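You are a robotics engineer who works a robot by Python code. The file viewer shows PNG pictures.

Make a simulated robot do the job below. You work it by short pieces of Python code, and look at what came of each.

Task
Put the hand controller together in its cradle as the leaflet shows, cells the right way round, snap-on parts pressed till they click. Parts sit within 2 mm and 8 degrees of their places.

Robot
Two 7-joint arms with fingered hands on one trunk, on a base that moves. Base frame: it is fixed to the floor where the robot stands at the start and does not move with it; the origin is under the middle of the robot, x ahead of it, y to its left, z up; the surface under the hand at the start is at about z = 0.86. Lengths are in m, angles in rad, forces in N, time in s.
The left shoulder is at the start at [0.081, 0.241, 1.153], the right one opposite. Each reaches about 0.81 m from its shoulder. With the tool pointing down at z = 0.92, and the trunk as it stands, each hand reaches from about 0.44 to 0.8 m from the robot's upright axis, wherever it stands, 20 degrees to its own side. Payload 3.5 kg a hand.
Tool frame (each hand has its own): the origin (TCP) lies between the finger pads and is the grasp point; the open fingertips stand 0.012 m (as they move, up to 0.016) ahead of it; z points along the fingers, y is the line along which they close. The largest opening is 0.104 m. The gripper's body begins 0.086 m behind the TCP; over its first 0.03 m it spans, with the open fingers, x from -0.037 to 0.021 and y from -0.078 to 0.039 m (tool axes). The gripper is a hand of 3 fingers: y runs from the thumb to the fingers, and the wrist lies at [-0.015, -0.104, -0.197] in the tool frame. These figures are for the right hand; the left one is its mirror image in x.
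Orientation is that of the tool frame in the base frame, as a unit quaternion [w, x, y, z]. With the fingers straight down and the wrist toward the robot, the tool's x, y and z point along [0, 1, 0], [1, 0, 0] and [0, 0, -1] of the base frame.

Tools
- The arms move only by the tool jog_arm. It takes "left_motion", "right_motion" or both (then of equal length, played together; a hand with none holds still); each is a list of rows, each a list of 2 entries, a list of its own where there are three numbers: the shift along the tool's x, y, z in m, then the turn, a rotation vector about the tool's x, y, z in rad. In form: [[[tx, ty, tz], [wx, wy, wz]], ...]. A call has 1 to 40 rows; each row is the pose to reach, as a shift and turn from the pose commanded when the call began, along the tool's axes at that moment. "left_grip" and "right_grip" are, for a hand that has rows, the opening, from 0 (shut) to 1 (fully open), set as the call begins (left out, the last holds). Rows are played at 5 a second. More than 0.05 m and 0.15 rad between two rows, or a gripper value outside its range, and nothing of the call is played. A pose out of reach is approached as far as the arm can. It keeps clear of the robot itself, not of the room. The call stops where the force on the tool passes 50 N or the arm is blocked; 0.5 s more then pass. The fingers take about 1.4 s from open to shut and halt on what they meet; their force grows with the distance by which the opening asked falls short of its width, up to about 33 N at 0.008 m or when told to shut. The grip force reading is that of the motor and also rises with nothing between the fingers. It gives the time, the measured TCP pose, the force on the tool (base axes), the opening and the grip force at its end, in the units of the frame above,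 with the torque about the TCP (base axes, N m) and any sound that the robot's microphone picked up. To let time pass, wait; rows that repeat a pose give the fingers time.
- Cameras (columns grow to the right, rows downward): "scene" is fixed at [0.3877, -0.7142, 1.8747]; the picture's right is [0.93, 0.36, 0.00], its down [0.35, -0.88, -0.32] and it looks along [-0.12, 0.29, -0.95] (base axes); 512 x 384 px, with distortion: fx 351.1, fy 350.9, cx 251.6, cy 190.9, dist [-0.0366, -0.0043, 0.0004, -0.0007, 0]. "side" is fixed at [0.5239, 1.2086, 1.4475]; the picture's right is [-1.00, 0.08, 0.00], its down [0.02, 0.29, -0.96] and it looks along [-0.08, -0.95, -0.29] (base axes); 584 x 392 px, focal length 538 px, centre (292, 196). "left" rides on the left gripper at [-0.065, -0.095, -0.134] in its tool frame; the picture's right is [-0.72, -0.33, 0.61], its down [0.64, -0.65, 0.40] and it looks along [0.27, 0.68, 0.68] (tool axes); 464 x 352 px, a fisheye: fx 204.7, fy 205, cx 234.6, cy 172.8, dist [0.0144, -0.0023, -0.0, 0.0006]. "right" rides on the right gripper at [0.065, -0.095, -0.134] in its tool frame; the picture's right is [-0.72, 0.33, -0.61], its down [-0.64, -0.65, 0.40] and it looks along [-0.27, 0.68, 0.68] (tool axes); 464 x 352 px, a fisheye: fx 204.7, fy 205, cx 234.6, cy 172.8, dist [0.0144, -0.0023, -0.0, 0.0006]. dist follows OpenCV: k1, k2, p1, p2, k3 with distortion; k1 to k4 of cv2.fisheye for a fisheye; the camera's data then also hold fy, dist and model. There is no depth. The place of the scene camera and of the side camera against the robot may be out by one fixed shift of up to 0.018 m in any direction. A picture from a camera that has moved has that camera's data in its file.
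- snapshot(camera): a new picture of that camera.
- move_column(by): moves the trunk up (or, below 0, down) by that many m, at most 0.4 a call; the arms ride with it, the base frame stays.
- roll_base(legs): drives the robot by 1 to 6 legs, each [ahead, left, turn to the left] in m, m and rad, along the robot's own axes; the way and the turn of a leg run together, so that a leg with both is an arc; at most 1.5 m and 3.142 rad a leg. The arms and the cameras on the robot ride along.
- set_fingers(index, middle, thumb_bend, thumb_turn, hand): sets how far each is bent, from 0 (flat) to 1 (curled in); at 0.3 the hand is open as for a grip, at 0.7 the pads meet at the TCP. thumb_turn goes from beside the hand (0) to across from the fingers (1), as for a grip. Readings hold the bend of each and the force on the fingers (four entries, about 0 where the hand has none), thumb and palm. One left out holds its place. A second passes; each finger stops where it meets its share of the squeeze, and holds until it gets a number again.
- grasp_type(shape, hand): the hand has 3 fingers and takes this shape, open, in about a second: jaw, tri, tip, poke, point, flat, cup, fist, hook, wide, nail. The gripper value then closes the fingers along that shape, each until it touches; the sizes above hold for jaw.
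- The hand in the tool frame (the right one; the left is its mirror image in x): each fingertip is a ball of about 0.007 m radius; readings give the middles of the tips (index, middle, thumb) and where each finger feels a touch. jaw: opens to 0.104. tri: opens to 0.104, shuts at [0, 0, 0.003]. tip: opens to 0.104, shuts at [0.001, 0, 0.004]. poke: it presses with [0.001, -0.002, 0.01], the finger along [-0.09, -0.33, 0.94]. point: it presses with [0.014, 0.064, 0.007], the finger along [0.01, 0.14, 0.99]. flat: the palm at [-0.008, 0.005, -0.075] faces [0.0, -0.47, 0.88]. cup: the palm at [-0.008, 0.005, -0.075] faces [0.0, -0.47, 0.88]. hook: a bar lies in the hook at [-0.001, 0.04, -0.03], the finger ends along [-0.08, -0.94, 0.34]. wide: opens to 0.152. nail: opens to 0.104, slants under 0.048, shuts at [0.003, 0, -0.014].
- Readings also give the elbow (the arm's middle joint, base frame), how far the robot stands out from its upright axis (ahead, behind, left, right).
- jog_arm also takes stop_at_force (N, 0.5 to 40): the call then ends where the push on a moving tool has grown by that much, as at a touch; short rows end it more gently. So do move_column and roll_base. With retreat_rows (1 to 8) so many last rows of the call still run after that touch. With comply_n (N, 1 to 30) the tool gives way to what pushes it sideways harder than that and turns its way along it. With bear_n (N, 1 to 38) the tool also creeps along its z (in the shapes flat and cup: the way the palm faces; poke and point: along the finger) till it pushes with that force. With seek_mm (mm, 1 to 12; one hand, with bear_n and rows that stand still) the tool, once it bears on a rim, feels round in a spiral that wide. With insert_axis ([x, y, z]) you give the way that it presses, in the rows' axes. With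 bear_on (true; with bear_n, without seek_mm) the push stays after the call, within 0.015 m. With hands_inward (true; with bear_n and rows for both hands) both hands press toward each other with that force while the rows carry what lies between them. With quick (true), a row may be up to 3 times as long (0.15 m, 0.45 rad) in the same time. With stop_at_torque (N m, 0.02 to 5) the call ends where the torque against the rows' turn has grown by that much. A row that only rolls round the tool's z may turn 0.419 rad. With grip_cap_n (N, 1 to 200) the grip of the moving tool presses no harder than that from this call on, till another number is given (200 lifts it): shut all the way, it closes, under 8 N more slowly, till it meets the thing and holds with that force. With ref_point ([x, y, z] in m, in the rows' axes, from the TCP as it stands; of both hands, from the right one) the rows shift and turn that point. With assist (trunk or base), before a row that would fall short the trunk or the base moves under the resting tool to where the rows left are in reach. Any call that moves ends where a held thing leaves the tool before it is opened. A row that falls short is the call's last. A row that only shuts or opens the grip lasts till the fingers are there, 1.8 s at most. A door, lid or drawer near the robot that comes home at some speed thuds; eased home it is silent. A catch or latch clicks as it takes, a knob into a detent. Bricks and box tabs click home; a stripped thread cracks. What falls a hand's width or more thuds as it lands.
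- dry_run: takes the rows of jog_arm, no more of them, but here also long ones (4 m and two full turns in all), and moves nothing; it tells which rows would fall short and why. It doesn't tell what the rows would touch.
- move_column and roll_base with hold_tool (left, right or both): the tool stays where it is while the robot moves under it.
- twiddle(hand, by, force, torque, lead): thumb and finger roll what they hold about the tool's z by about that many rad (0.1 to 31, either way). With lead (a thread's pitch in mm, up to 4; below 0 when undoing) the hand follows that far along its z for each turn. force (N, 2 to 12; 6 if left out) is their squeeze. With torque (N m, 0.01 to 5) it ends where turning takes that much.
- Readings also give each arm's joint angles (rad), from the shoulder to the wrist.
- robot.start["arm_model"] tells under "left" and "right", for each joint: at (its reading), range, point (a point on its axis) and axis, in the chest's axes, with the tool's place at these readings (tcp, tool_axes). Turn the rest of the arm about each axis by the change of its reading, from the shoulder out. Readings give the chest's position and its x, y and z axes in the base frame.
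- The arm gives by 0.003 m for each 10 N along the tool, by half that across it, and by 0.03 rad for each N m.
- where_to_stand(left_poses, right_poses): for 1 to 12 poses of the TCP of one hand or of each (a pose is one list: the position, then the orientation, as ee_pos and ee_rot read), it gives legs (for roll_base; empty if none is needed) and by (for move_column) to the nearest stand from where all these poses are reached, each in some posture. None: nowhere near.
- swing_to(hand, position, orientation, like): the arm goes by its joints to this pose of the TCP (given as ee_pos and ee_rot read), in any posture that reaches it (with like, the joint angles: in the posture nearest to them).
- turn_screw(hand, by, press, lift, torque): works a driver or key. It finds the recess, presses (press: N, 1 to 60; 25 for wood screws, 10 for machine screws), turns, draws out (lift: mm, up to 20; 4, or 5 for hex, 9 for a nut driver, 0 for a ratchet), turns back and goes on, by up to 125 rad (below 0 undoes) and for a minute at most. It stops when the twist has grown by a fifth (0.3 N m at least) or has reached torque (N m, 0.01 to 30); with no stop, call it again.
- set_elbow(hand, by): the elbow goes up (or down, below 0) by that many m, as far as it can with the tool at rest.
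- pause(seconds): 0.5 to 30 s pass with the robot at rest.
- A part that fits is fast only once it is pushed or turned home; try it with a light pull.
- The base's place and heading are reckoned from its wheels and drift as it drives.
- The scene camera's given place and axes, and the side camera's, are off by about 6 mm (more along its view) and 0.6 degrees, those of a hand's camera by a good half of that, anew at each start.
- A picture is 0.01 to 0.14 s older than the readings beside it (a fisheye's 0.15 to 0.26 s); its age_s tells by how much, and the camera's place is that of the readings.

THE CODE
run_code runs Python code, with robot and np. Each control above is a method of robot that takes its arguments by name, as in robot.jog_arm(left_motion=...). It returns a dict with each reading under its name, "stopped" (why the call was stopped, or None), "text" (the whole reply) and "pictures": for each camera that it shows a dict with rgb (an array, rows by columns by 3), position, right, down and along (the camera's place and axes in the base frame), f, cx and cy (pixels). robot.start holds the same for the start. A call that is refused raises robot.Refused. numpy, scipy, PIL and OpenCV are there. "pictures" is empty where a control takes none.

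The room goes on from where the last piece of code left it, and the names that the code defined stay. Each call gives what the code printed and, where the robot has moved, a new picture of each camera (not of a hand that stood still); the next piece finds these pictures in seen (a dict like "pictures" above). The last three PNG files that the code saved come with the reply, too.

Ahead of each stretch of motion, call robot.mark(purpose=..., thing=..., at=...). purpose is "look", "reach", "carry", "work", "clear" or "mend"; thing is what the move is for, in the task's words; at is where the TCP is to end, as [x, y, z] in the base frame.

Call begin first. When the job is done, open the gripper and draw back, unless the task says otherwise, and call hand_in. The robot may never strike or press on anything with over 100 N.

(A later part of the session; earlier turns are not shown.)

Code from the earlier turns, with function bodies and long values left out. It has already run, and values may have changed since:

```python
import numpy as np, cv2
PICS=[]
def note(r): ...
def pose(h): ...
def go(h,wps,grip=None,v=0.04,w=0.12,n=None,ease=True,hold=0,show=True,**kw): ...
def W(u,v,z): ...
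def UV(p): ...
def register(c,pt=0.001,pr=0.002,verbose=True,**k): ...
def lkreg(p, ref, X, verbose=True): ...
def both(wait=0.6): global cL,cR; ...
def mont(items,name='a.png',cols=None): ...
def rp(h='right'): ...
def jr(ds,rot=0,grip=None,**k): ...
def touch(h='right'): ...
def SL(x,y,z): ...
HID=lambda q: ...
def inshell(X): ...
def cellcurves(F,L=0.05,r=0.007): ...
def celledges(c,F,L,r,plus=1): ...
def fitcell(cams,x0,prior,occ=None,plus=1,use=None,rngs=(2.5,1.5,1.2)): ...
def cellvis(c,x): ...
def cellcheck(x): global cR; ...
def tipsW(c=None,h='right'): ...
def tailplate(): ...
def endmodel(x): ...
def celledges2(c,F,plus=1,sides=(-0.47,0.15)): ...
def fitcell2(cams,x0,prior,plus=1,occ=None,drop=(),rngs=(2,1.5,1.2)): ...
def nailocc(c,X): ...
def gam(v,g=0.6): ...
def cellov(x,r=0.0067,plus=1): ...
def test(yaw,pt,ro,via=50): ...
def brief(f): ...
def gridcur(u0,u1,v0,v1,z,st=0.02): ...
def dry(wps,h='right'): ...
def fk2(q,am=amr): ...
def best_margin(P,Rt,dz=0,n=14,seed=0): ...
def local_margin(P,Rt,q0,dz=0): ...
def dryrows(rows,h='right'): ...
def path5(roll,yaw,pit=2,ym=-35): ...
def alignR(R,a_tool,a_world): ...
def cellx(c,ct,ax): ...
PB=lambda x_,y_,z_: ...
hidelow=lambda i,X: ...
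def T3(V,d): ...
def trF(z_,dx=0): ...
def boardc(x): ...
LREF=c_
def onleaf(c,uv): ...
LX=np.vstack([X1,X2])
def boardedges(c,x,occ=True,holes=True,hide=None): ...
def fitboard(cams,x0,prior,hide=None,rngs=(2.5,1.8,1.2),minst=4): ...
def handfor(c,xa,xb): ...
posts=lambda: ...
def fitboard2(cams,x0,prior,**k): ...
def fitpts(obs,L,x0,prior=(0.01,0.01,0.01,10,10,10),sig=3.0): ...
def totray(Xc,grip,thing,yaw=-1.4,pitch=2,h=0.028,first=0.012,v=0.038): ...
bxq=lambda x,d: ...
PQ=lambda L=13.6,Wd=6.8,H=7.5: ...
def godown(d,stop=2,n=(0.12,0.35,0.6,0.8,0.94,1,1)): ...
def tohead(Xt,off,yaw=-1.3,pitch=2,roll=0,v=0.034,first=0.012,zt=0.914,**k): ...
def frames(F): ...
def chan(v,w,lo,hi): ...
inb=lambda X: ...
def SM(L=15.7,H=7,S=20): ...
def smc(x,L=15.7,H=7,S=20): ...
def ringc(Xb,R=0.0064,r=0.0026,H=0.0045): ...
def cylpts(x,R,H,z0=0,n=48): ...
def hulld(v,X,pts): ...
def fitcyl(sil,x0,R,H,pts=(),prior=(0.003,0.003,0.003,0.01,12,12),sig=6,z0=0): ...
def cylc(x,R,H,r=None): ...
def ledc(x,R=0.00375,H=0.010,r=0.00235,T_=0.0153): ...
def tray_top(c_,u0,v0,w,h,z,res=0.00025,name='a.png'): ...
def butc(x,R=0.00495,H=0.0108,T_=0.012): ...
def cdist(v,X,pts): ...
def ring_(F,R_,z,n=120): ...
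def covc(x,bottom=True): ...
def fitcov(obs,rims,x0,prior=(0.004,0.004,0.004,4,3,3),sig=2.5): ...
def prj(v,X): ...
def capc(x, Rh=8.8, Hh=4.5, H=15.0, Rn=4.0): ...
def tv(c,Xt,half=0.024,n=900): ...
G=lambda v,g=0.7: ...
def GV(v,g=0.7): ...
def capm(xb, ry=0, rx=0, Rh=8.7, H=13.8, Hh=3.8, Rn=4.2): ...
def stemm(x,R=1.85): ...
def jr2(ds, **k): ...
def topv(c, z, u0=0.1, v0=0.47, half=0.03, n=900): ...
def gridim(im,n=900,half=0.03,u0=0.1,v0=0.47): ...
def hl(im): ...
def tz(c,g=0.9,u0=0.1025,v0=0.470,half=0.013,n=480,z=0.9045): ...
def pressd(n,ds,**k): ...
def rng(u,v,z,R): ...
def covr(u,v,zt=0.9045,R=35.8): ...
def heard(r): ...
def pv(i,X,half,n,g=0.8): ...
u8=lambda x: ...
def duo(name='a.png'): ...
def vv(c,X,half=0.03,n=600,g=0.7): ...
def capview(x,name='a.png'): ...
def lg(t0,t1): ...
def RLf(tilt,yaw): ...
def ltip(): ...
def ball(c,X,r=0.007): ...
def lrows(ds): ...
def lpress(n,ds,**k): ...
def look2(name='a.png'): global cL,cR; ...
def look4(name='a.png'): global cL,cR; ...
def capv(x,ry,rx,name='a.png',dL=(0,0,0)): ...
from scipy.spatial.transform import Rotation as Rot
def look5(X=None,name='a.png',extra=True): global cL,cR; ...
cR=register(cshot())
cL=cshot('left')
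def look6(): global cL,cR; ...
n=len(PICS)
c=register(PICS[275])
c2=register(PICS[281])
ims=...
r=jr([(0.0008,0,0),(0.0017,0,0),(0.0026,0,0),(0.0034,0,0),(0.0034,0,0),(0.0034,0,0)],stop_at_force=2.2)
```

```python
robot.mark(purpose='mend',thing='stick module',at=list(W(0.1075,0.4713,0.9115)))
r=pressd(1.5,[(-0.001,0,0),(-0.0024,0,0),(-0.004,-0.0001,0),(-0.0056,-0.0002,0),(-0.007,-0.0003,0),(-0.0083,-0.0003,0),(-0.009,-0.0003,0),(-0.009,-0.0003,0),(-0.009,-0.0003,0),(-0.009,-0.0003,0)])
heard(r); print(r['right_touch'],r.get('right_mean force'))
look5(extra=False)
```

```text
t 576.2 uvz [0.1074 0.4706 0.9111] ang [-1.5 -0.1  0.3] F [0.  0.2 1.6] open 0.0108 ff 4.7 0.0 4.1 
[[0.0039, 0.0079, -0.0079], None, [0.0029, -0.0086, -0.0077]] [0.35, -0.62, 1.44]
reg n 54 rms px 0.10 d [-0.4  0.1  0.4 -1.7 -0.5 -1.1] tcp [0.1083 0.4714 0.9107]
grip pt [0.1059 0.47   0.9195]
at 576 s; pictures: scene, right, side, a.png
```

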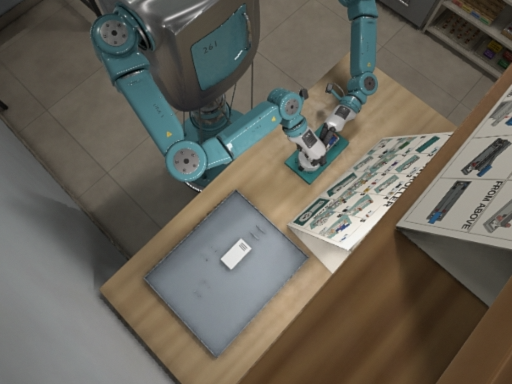

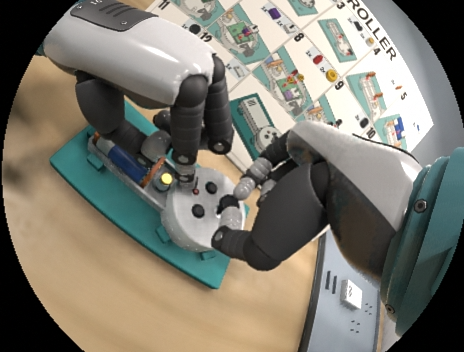

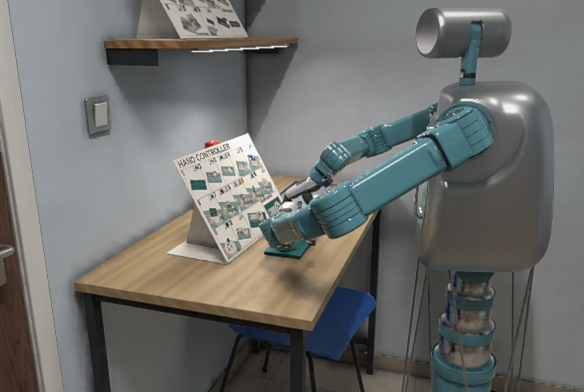

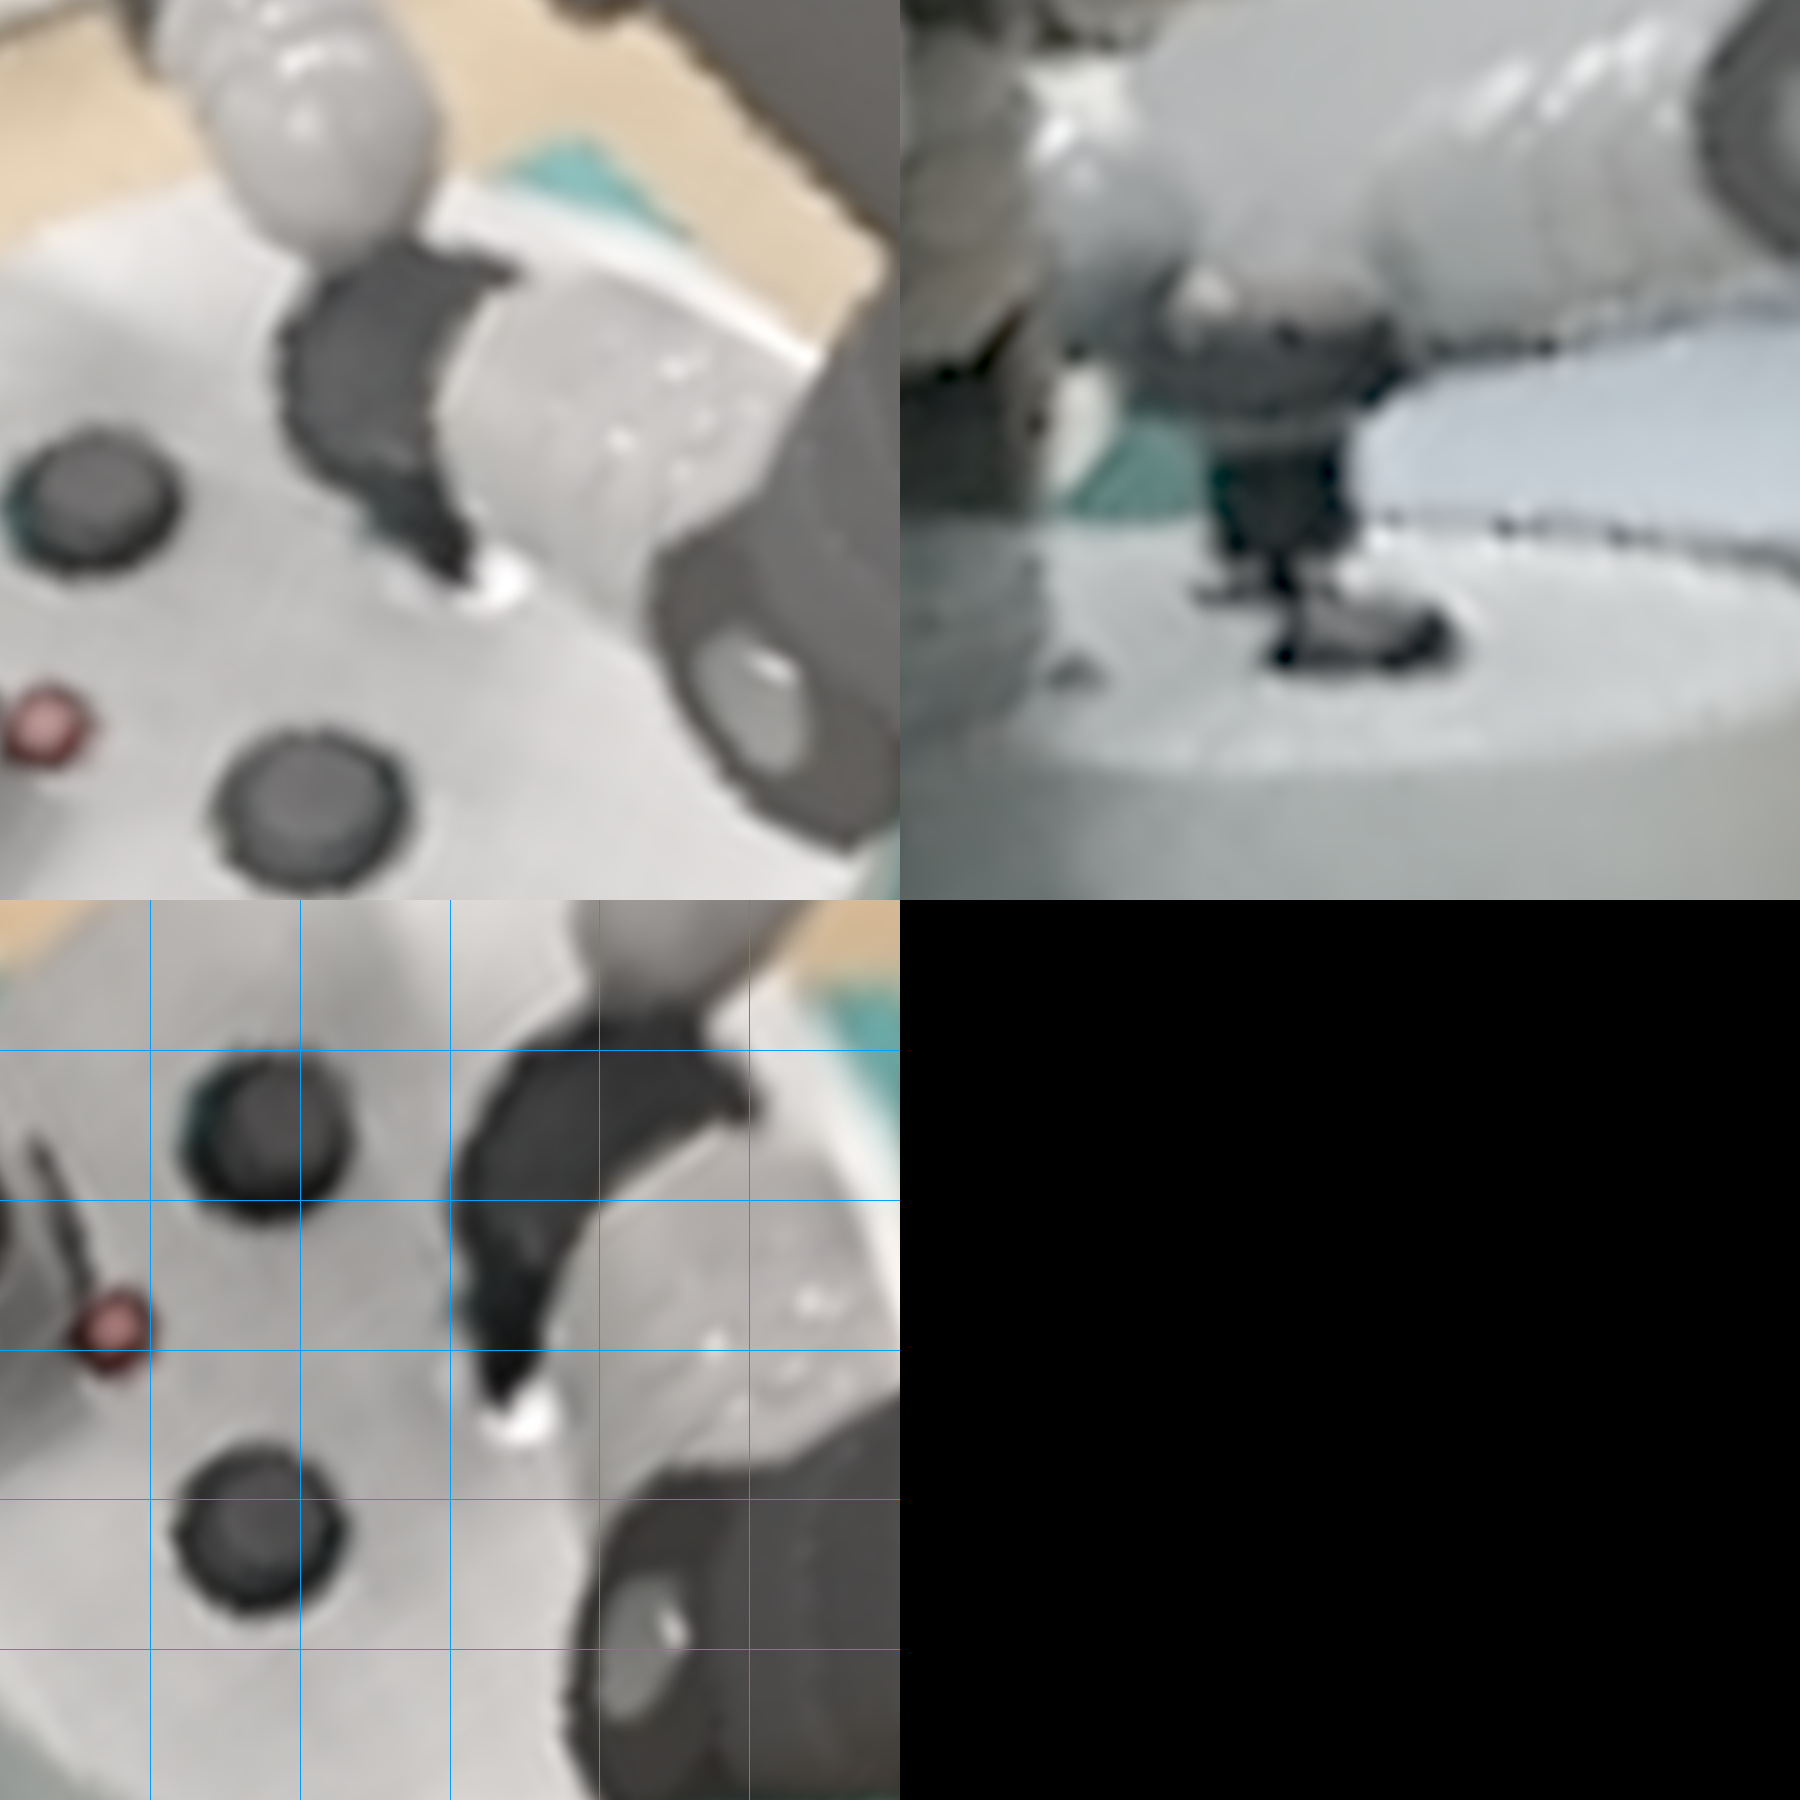

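```python
q=[0.434,0.895,0.03,-0.104]; RO=Rot.from_quat([q[1],q[2],q[3],q[0]]).as_matrix(); pO=np.array([0.5071,-0.2592,0.9419])
robot.mark(purpose='clear',thing='round cover',at=list(pO))
p0,R0=pose('left')
r=note(robot.jog_arm(left_motion=lrows([(0,0,0.003),(0,0,0.007),(0,0,0.012),(-0.002,0,0.019)])))
heard(r)
r=go('left',[(W(0.040,0.490,0.938),RLf(47,11)),(W(0.036,0.535,0.942),RLf(51,12)),(pO,RO)],v=0.022,hold=2,show=False)
heard(r); rp('left'); rp()
both(0); duo()
```

```text
t 579.8 uvz [0.0499 0.5666 0.9421] ang [-54.9  45.    8. ] F [-0.8 -0.7 -0.5] open 0.0 ff 0.1 0.1 0.0 
t 579.8 uvz [0.108  0.4713 0.9104] ang [-1.5 -0.   0.2] F [ 1.2 -0.2  1.2] open 0.0105 ff 4.7 0.1 5.0 
reg n 47 rms px 0.08 d [-0.6 -0.1  1.3 -0.3 -0.2  0. ] tcp [0.1083 0.4722 0.9103]
   reg ang [-1.41 -0.25  0.07] cam [0.1084 0.4715 0.9115]
at 580 s; pictures: scene, left, side, a.png
```

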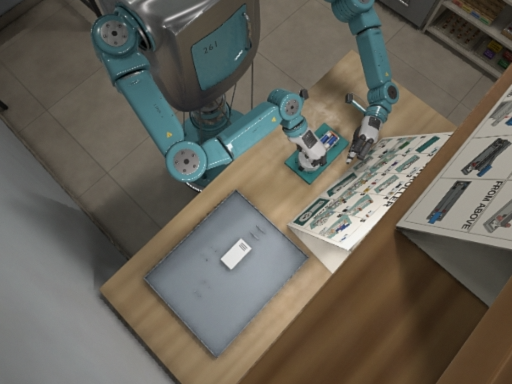

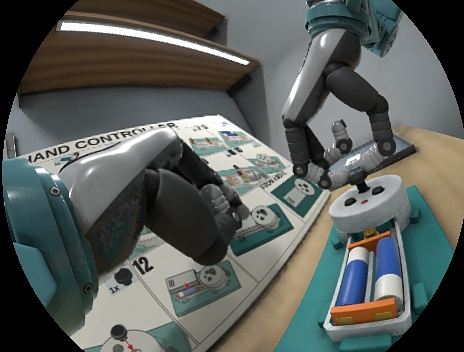

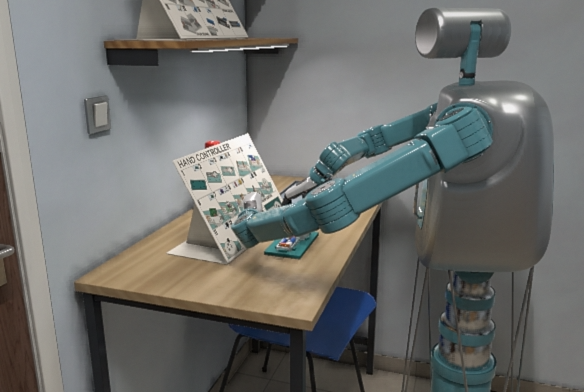

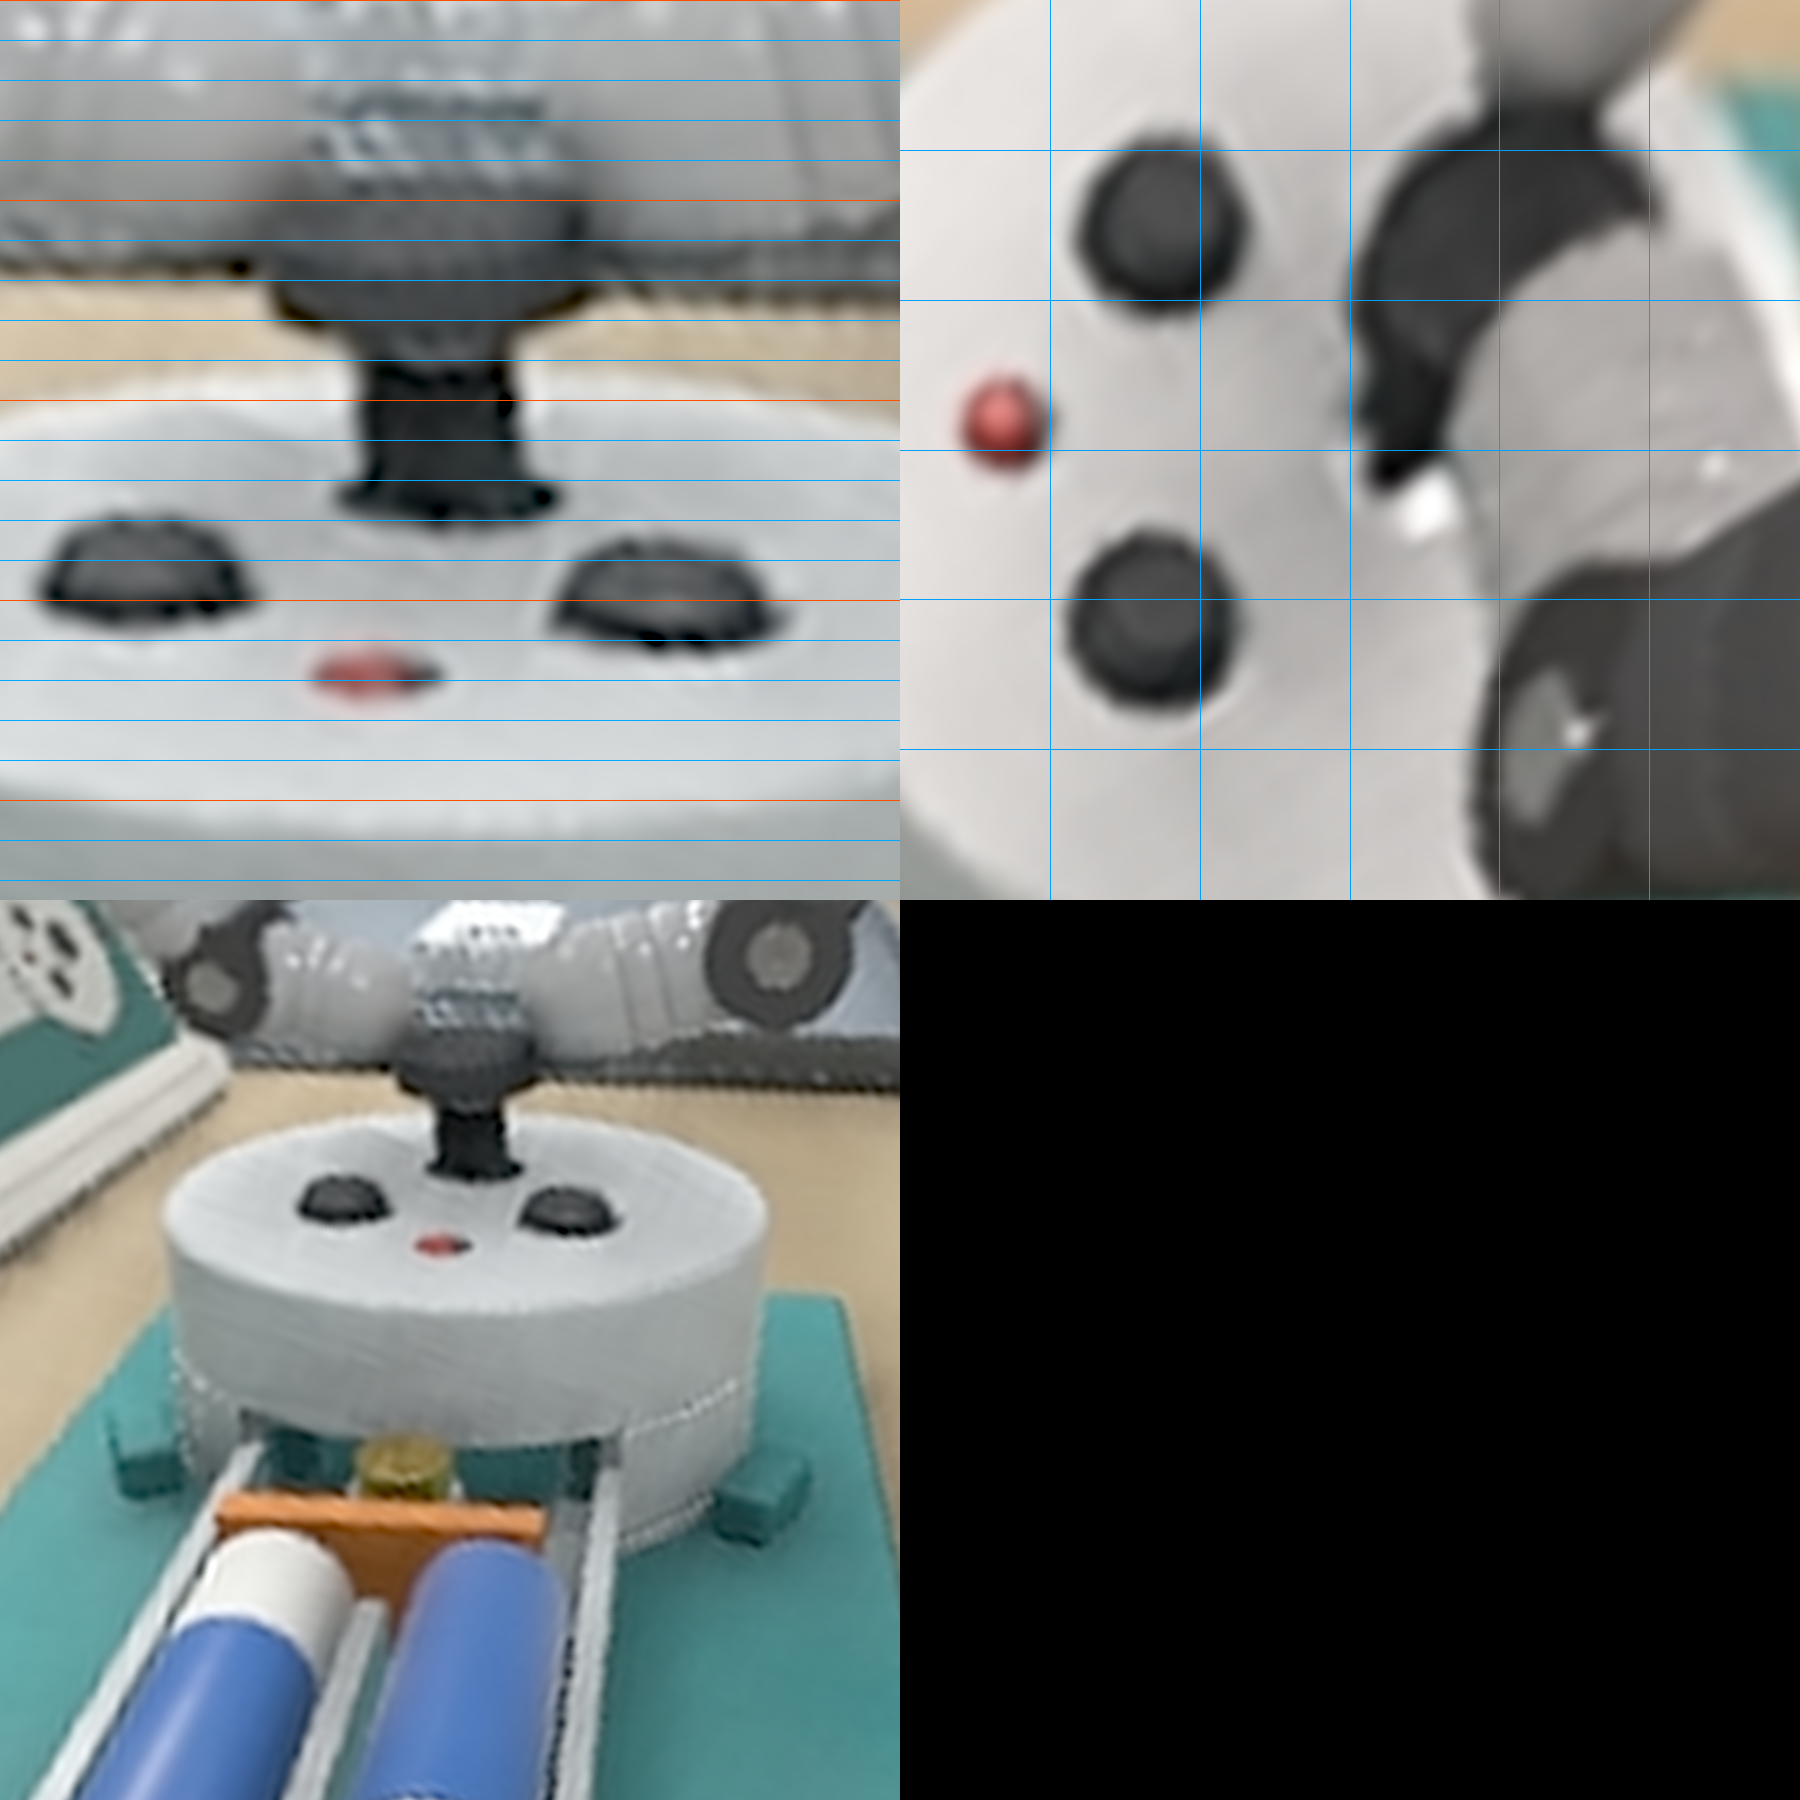

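```python
robot.mark(purpose='mend',thing='stick cap',at=list(W(0.108,0.472,0.920)))
r=jr([(0,0,0.001),(0,0,0.003),(0,0,0.0055),(0,0,0.008),(0,0,0.0098),(0,0,0.0102),(0,0,0.0102),(0,0,0.0102)])
heard(r); print(r['right_touch'])
both(0)
def stemv(name='a.png'):
    ref=lkreg(PICS[276],LREF,LX,False)
    mont([hl(vv(cL,W(0.1035,0.4703,0.908),0.012,600,0.55)),hl(vv(ref,W(0.1035,0.4703,0.908),0.012,600,0.55)),vv(cR,W(0.104,0.4703,0.906),0.012,600,0.55),vv(cL,W(0.1035,0.4703,0.915),0.024,600,0.55),vv(cR,W(0.104,0.4703,0.915),0.024,600,0.55),vv(c,W(0.103,0.4703,0.906),0.012,600,0.55)],name,3)
stemv()
```

```text
t 582.1 uvz [0.1086 0.4707 0.9208] ang [-1.3 -0.2  0.1] F [-1.  -0.8  0. ] open 0.0105 ff 4.5 0.0 4.2 
[[0.0036, 0.0076, -0.0076], None, [0.0035, -0.0098, -0.0083]]
reg n 49 rms px 0.10 d [ 0.9 -0.8  2.6 -1.1  0.2  0.8] tcp [0.108  0.4727 0.9187]
   reg ang [-1.4  -0.22  0.12] cam [0.107  0.4703 0.9197]
at 582 s; pictures: scene, right, side, a.png
```

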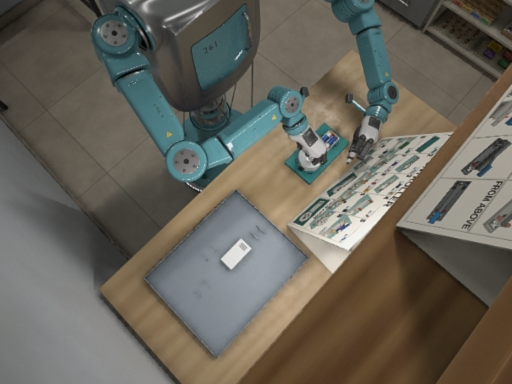

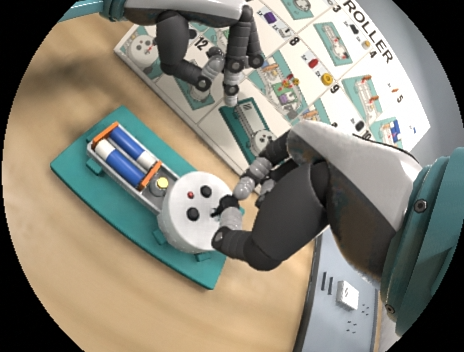

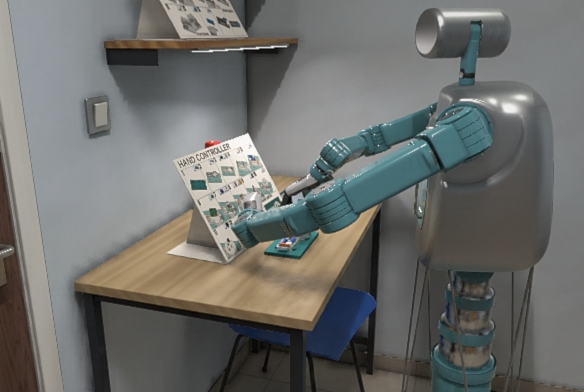

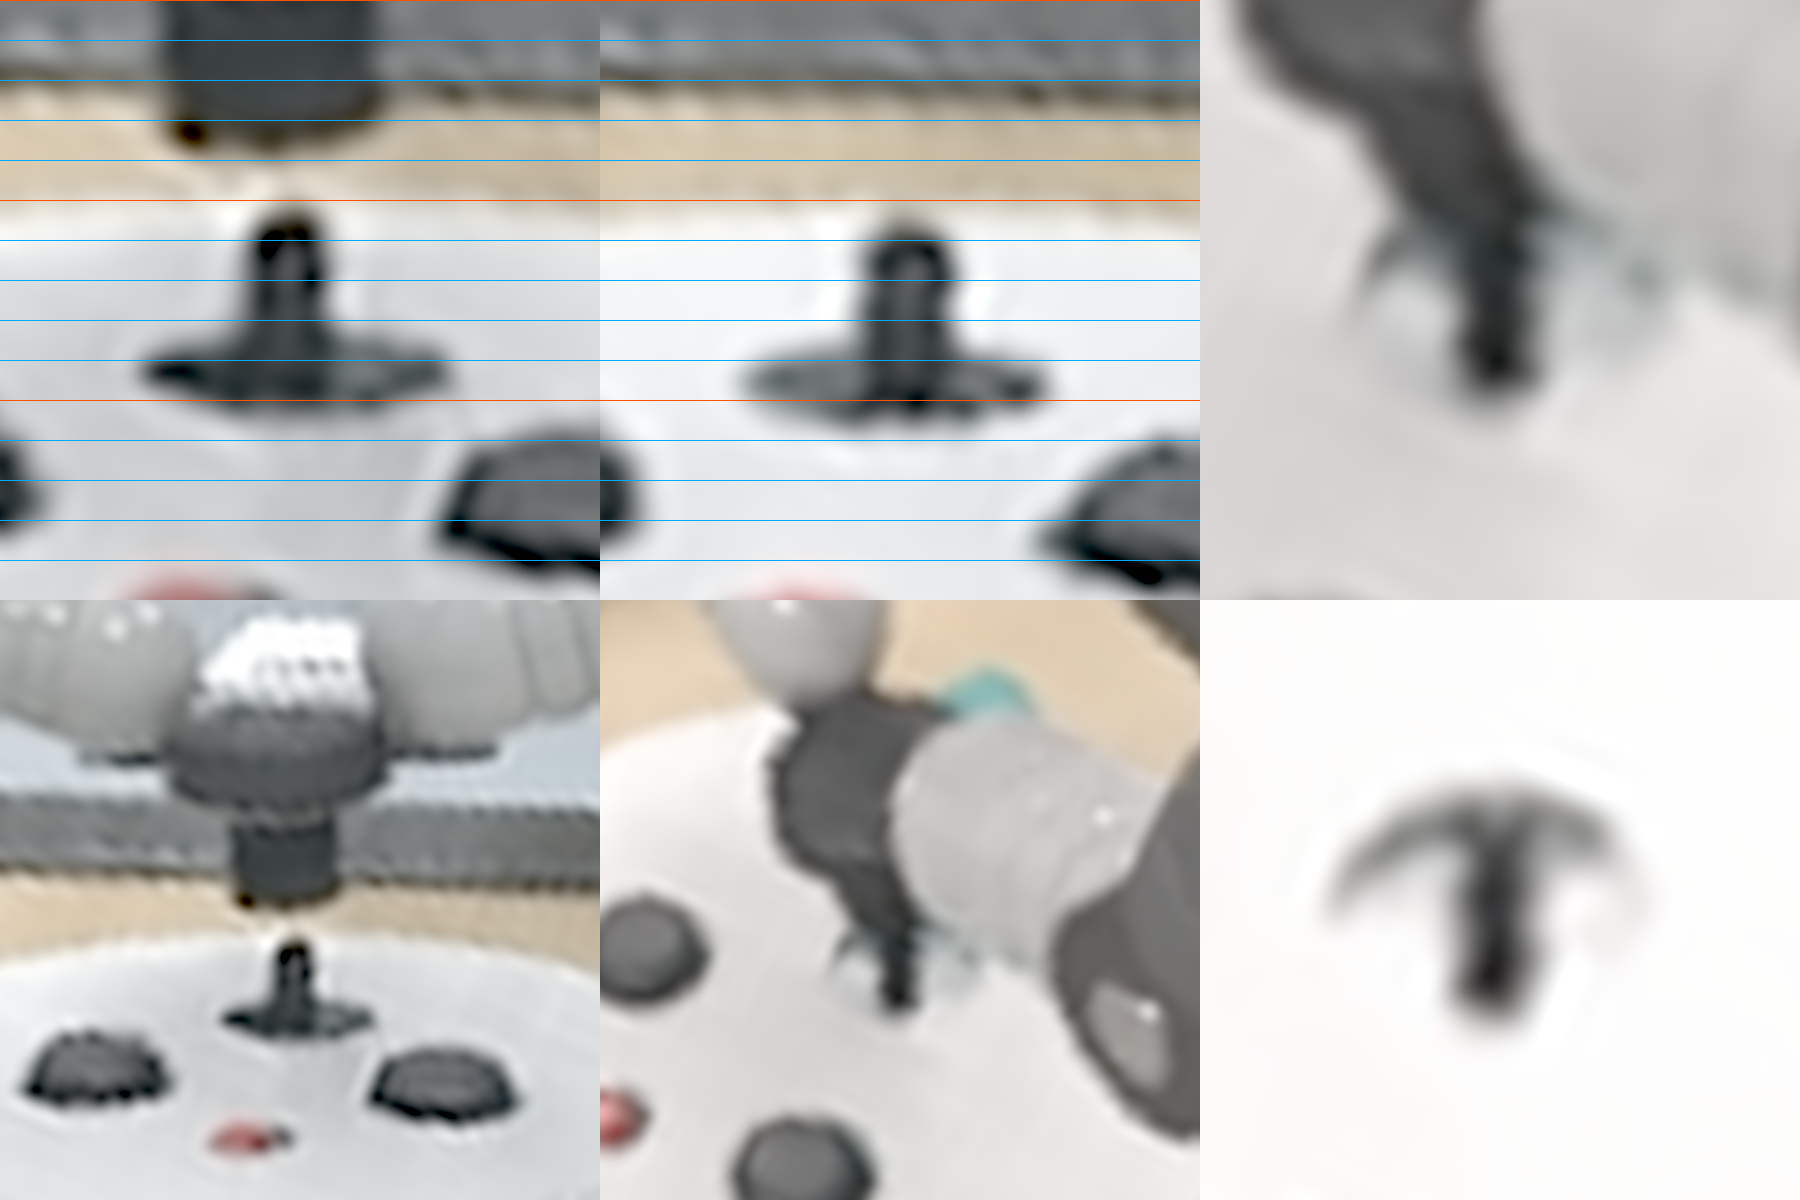

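```python
import time
both(0); duo()
print(pose('right')); print(pose('left'))
```

```text
reg n 49 rms px 0.10 d [ 0.9 -0.8  2.6 -1.1  0.2  0.8] tcp [0.1081 0.4727 0.9187]
   reg ang [-1.4  -0.22  0.12] cam [0.107  0.4703 0.9197]
(array([ 0.3953, -0.2777,  0.9208]), array([[ 0.3974,  0.9177,  0.0033],
       [ 0.9177, -0.3974,  0.0022],
       [ 0.0033,  0.0022, -1.    ]]))
(array([ 0.5062, -0.2593,  0.9419]), array([[ 0.9754,  0.1444, -0.1665],
       [-0.0405, -0.625 , -0.7795],
       [-0.2166,  0.7671, -0.6038]]))
at 582 s; pictures: a.png
```

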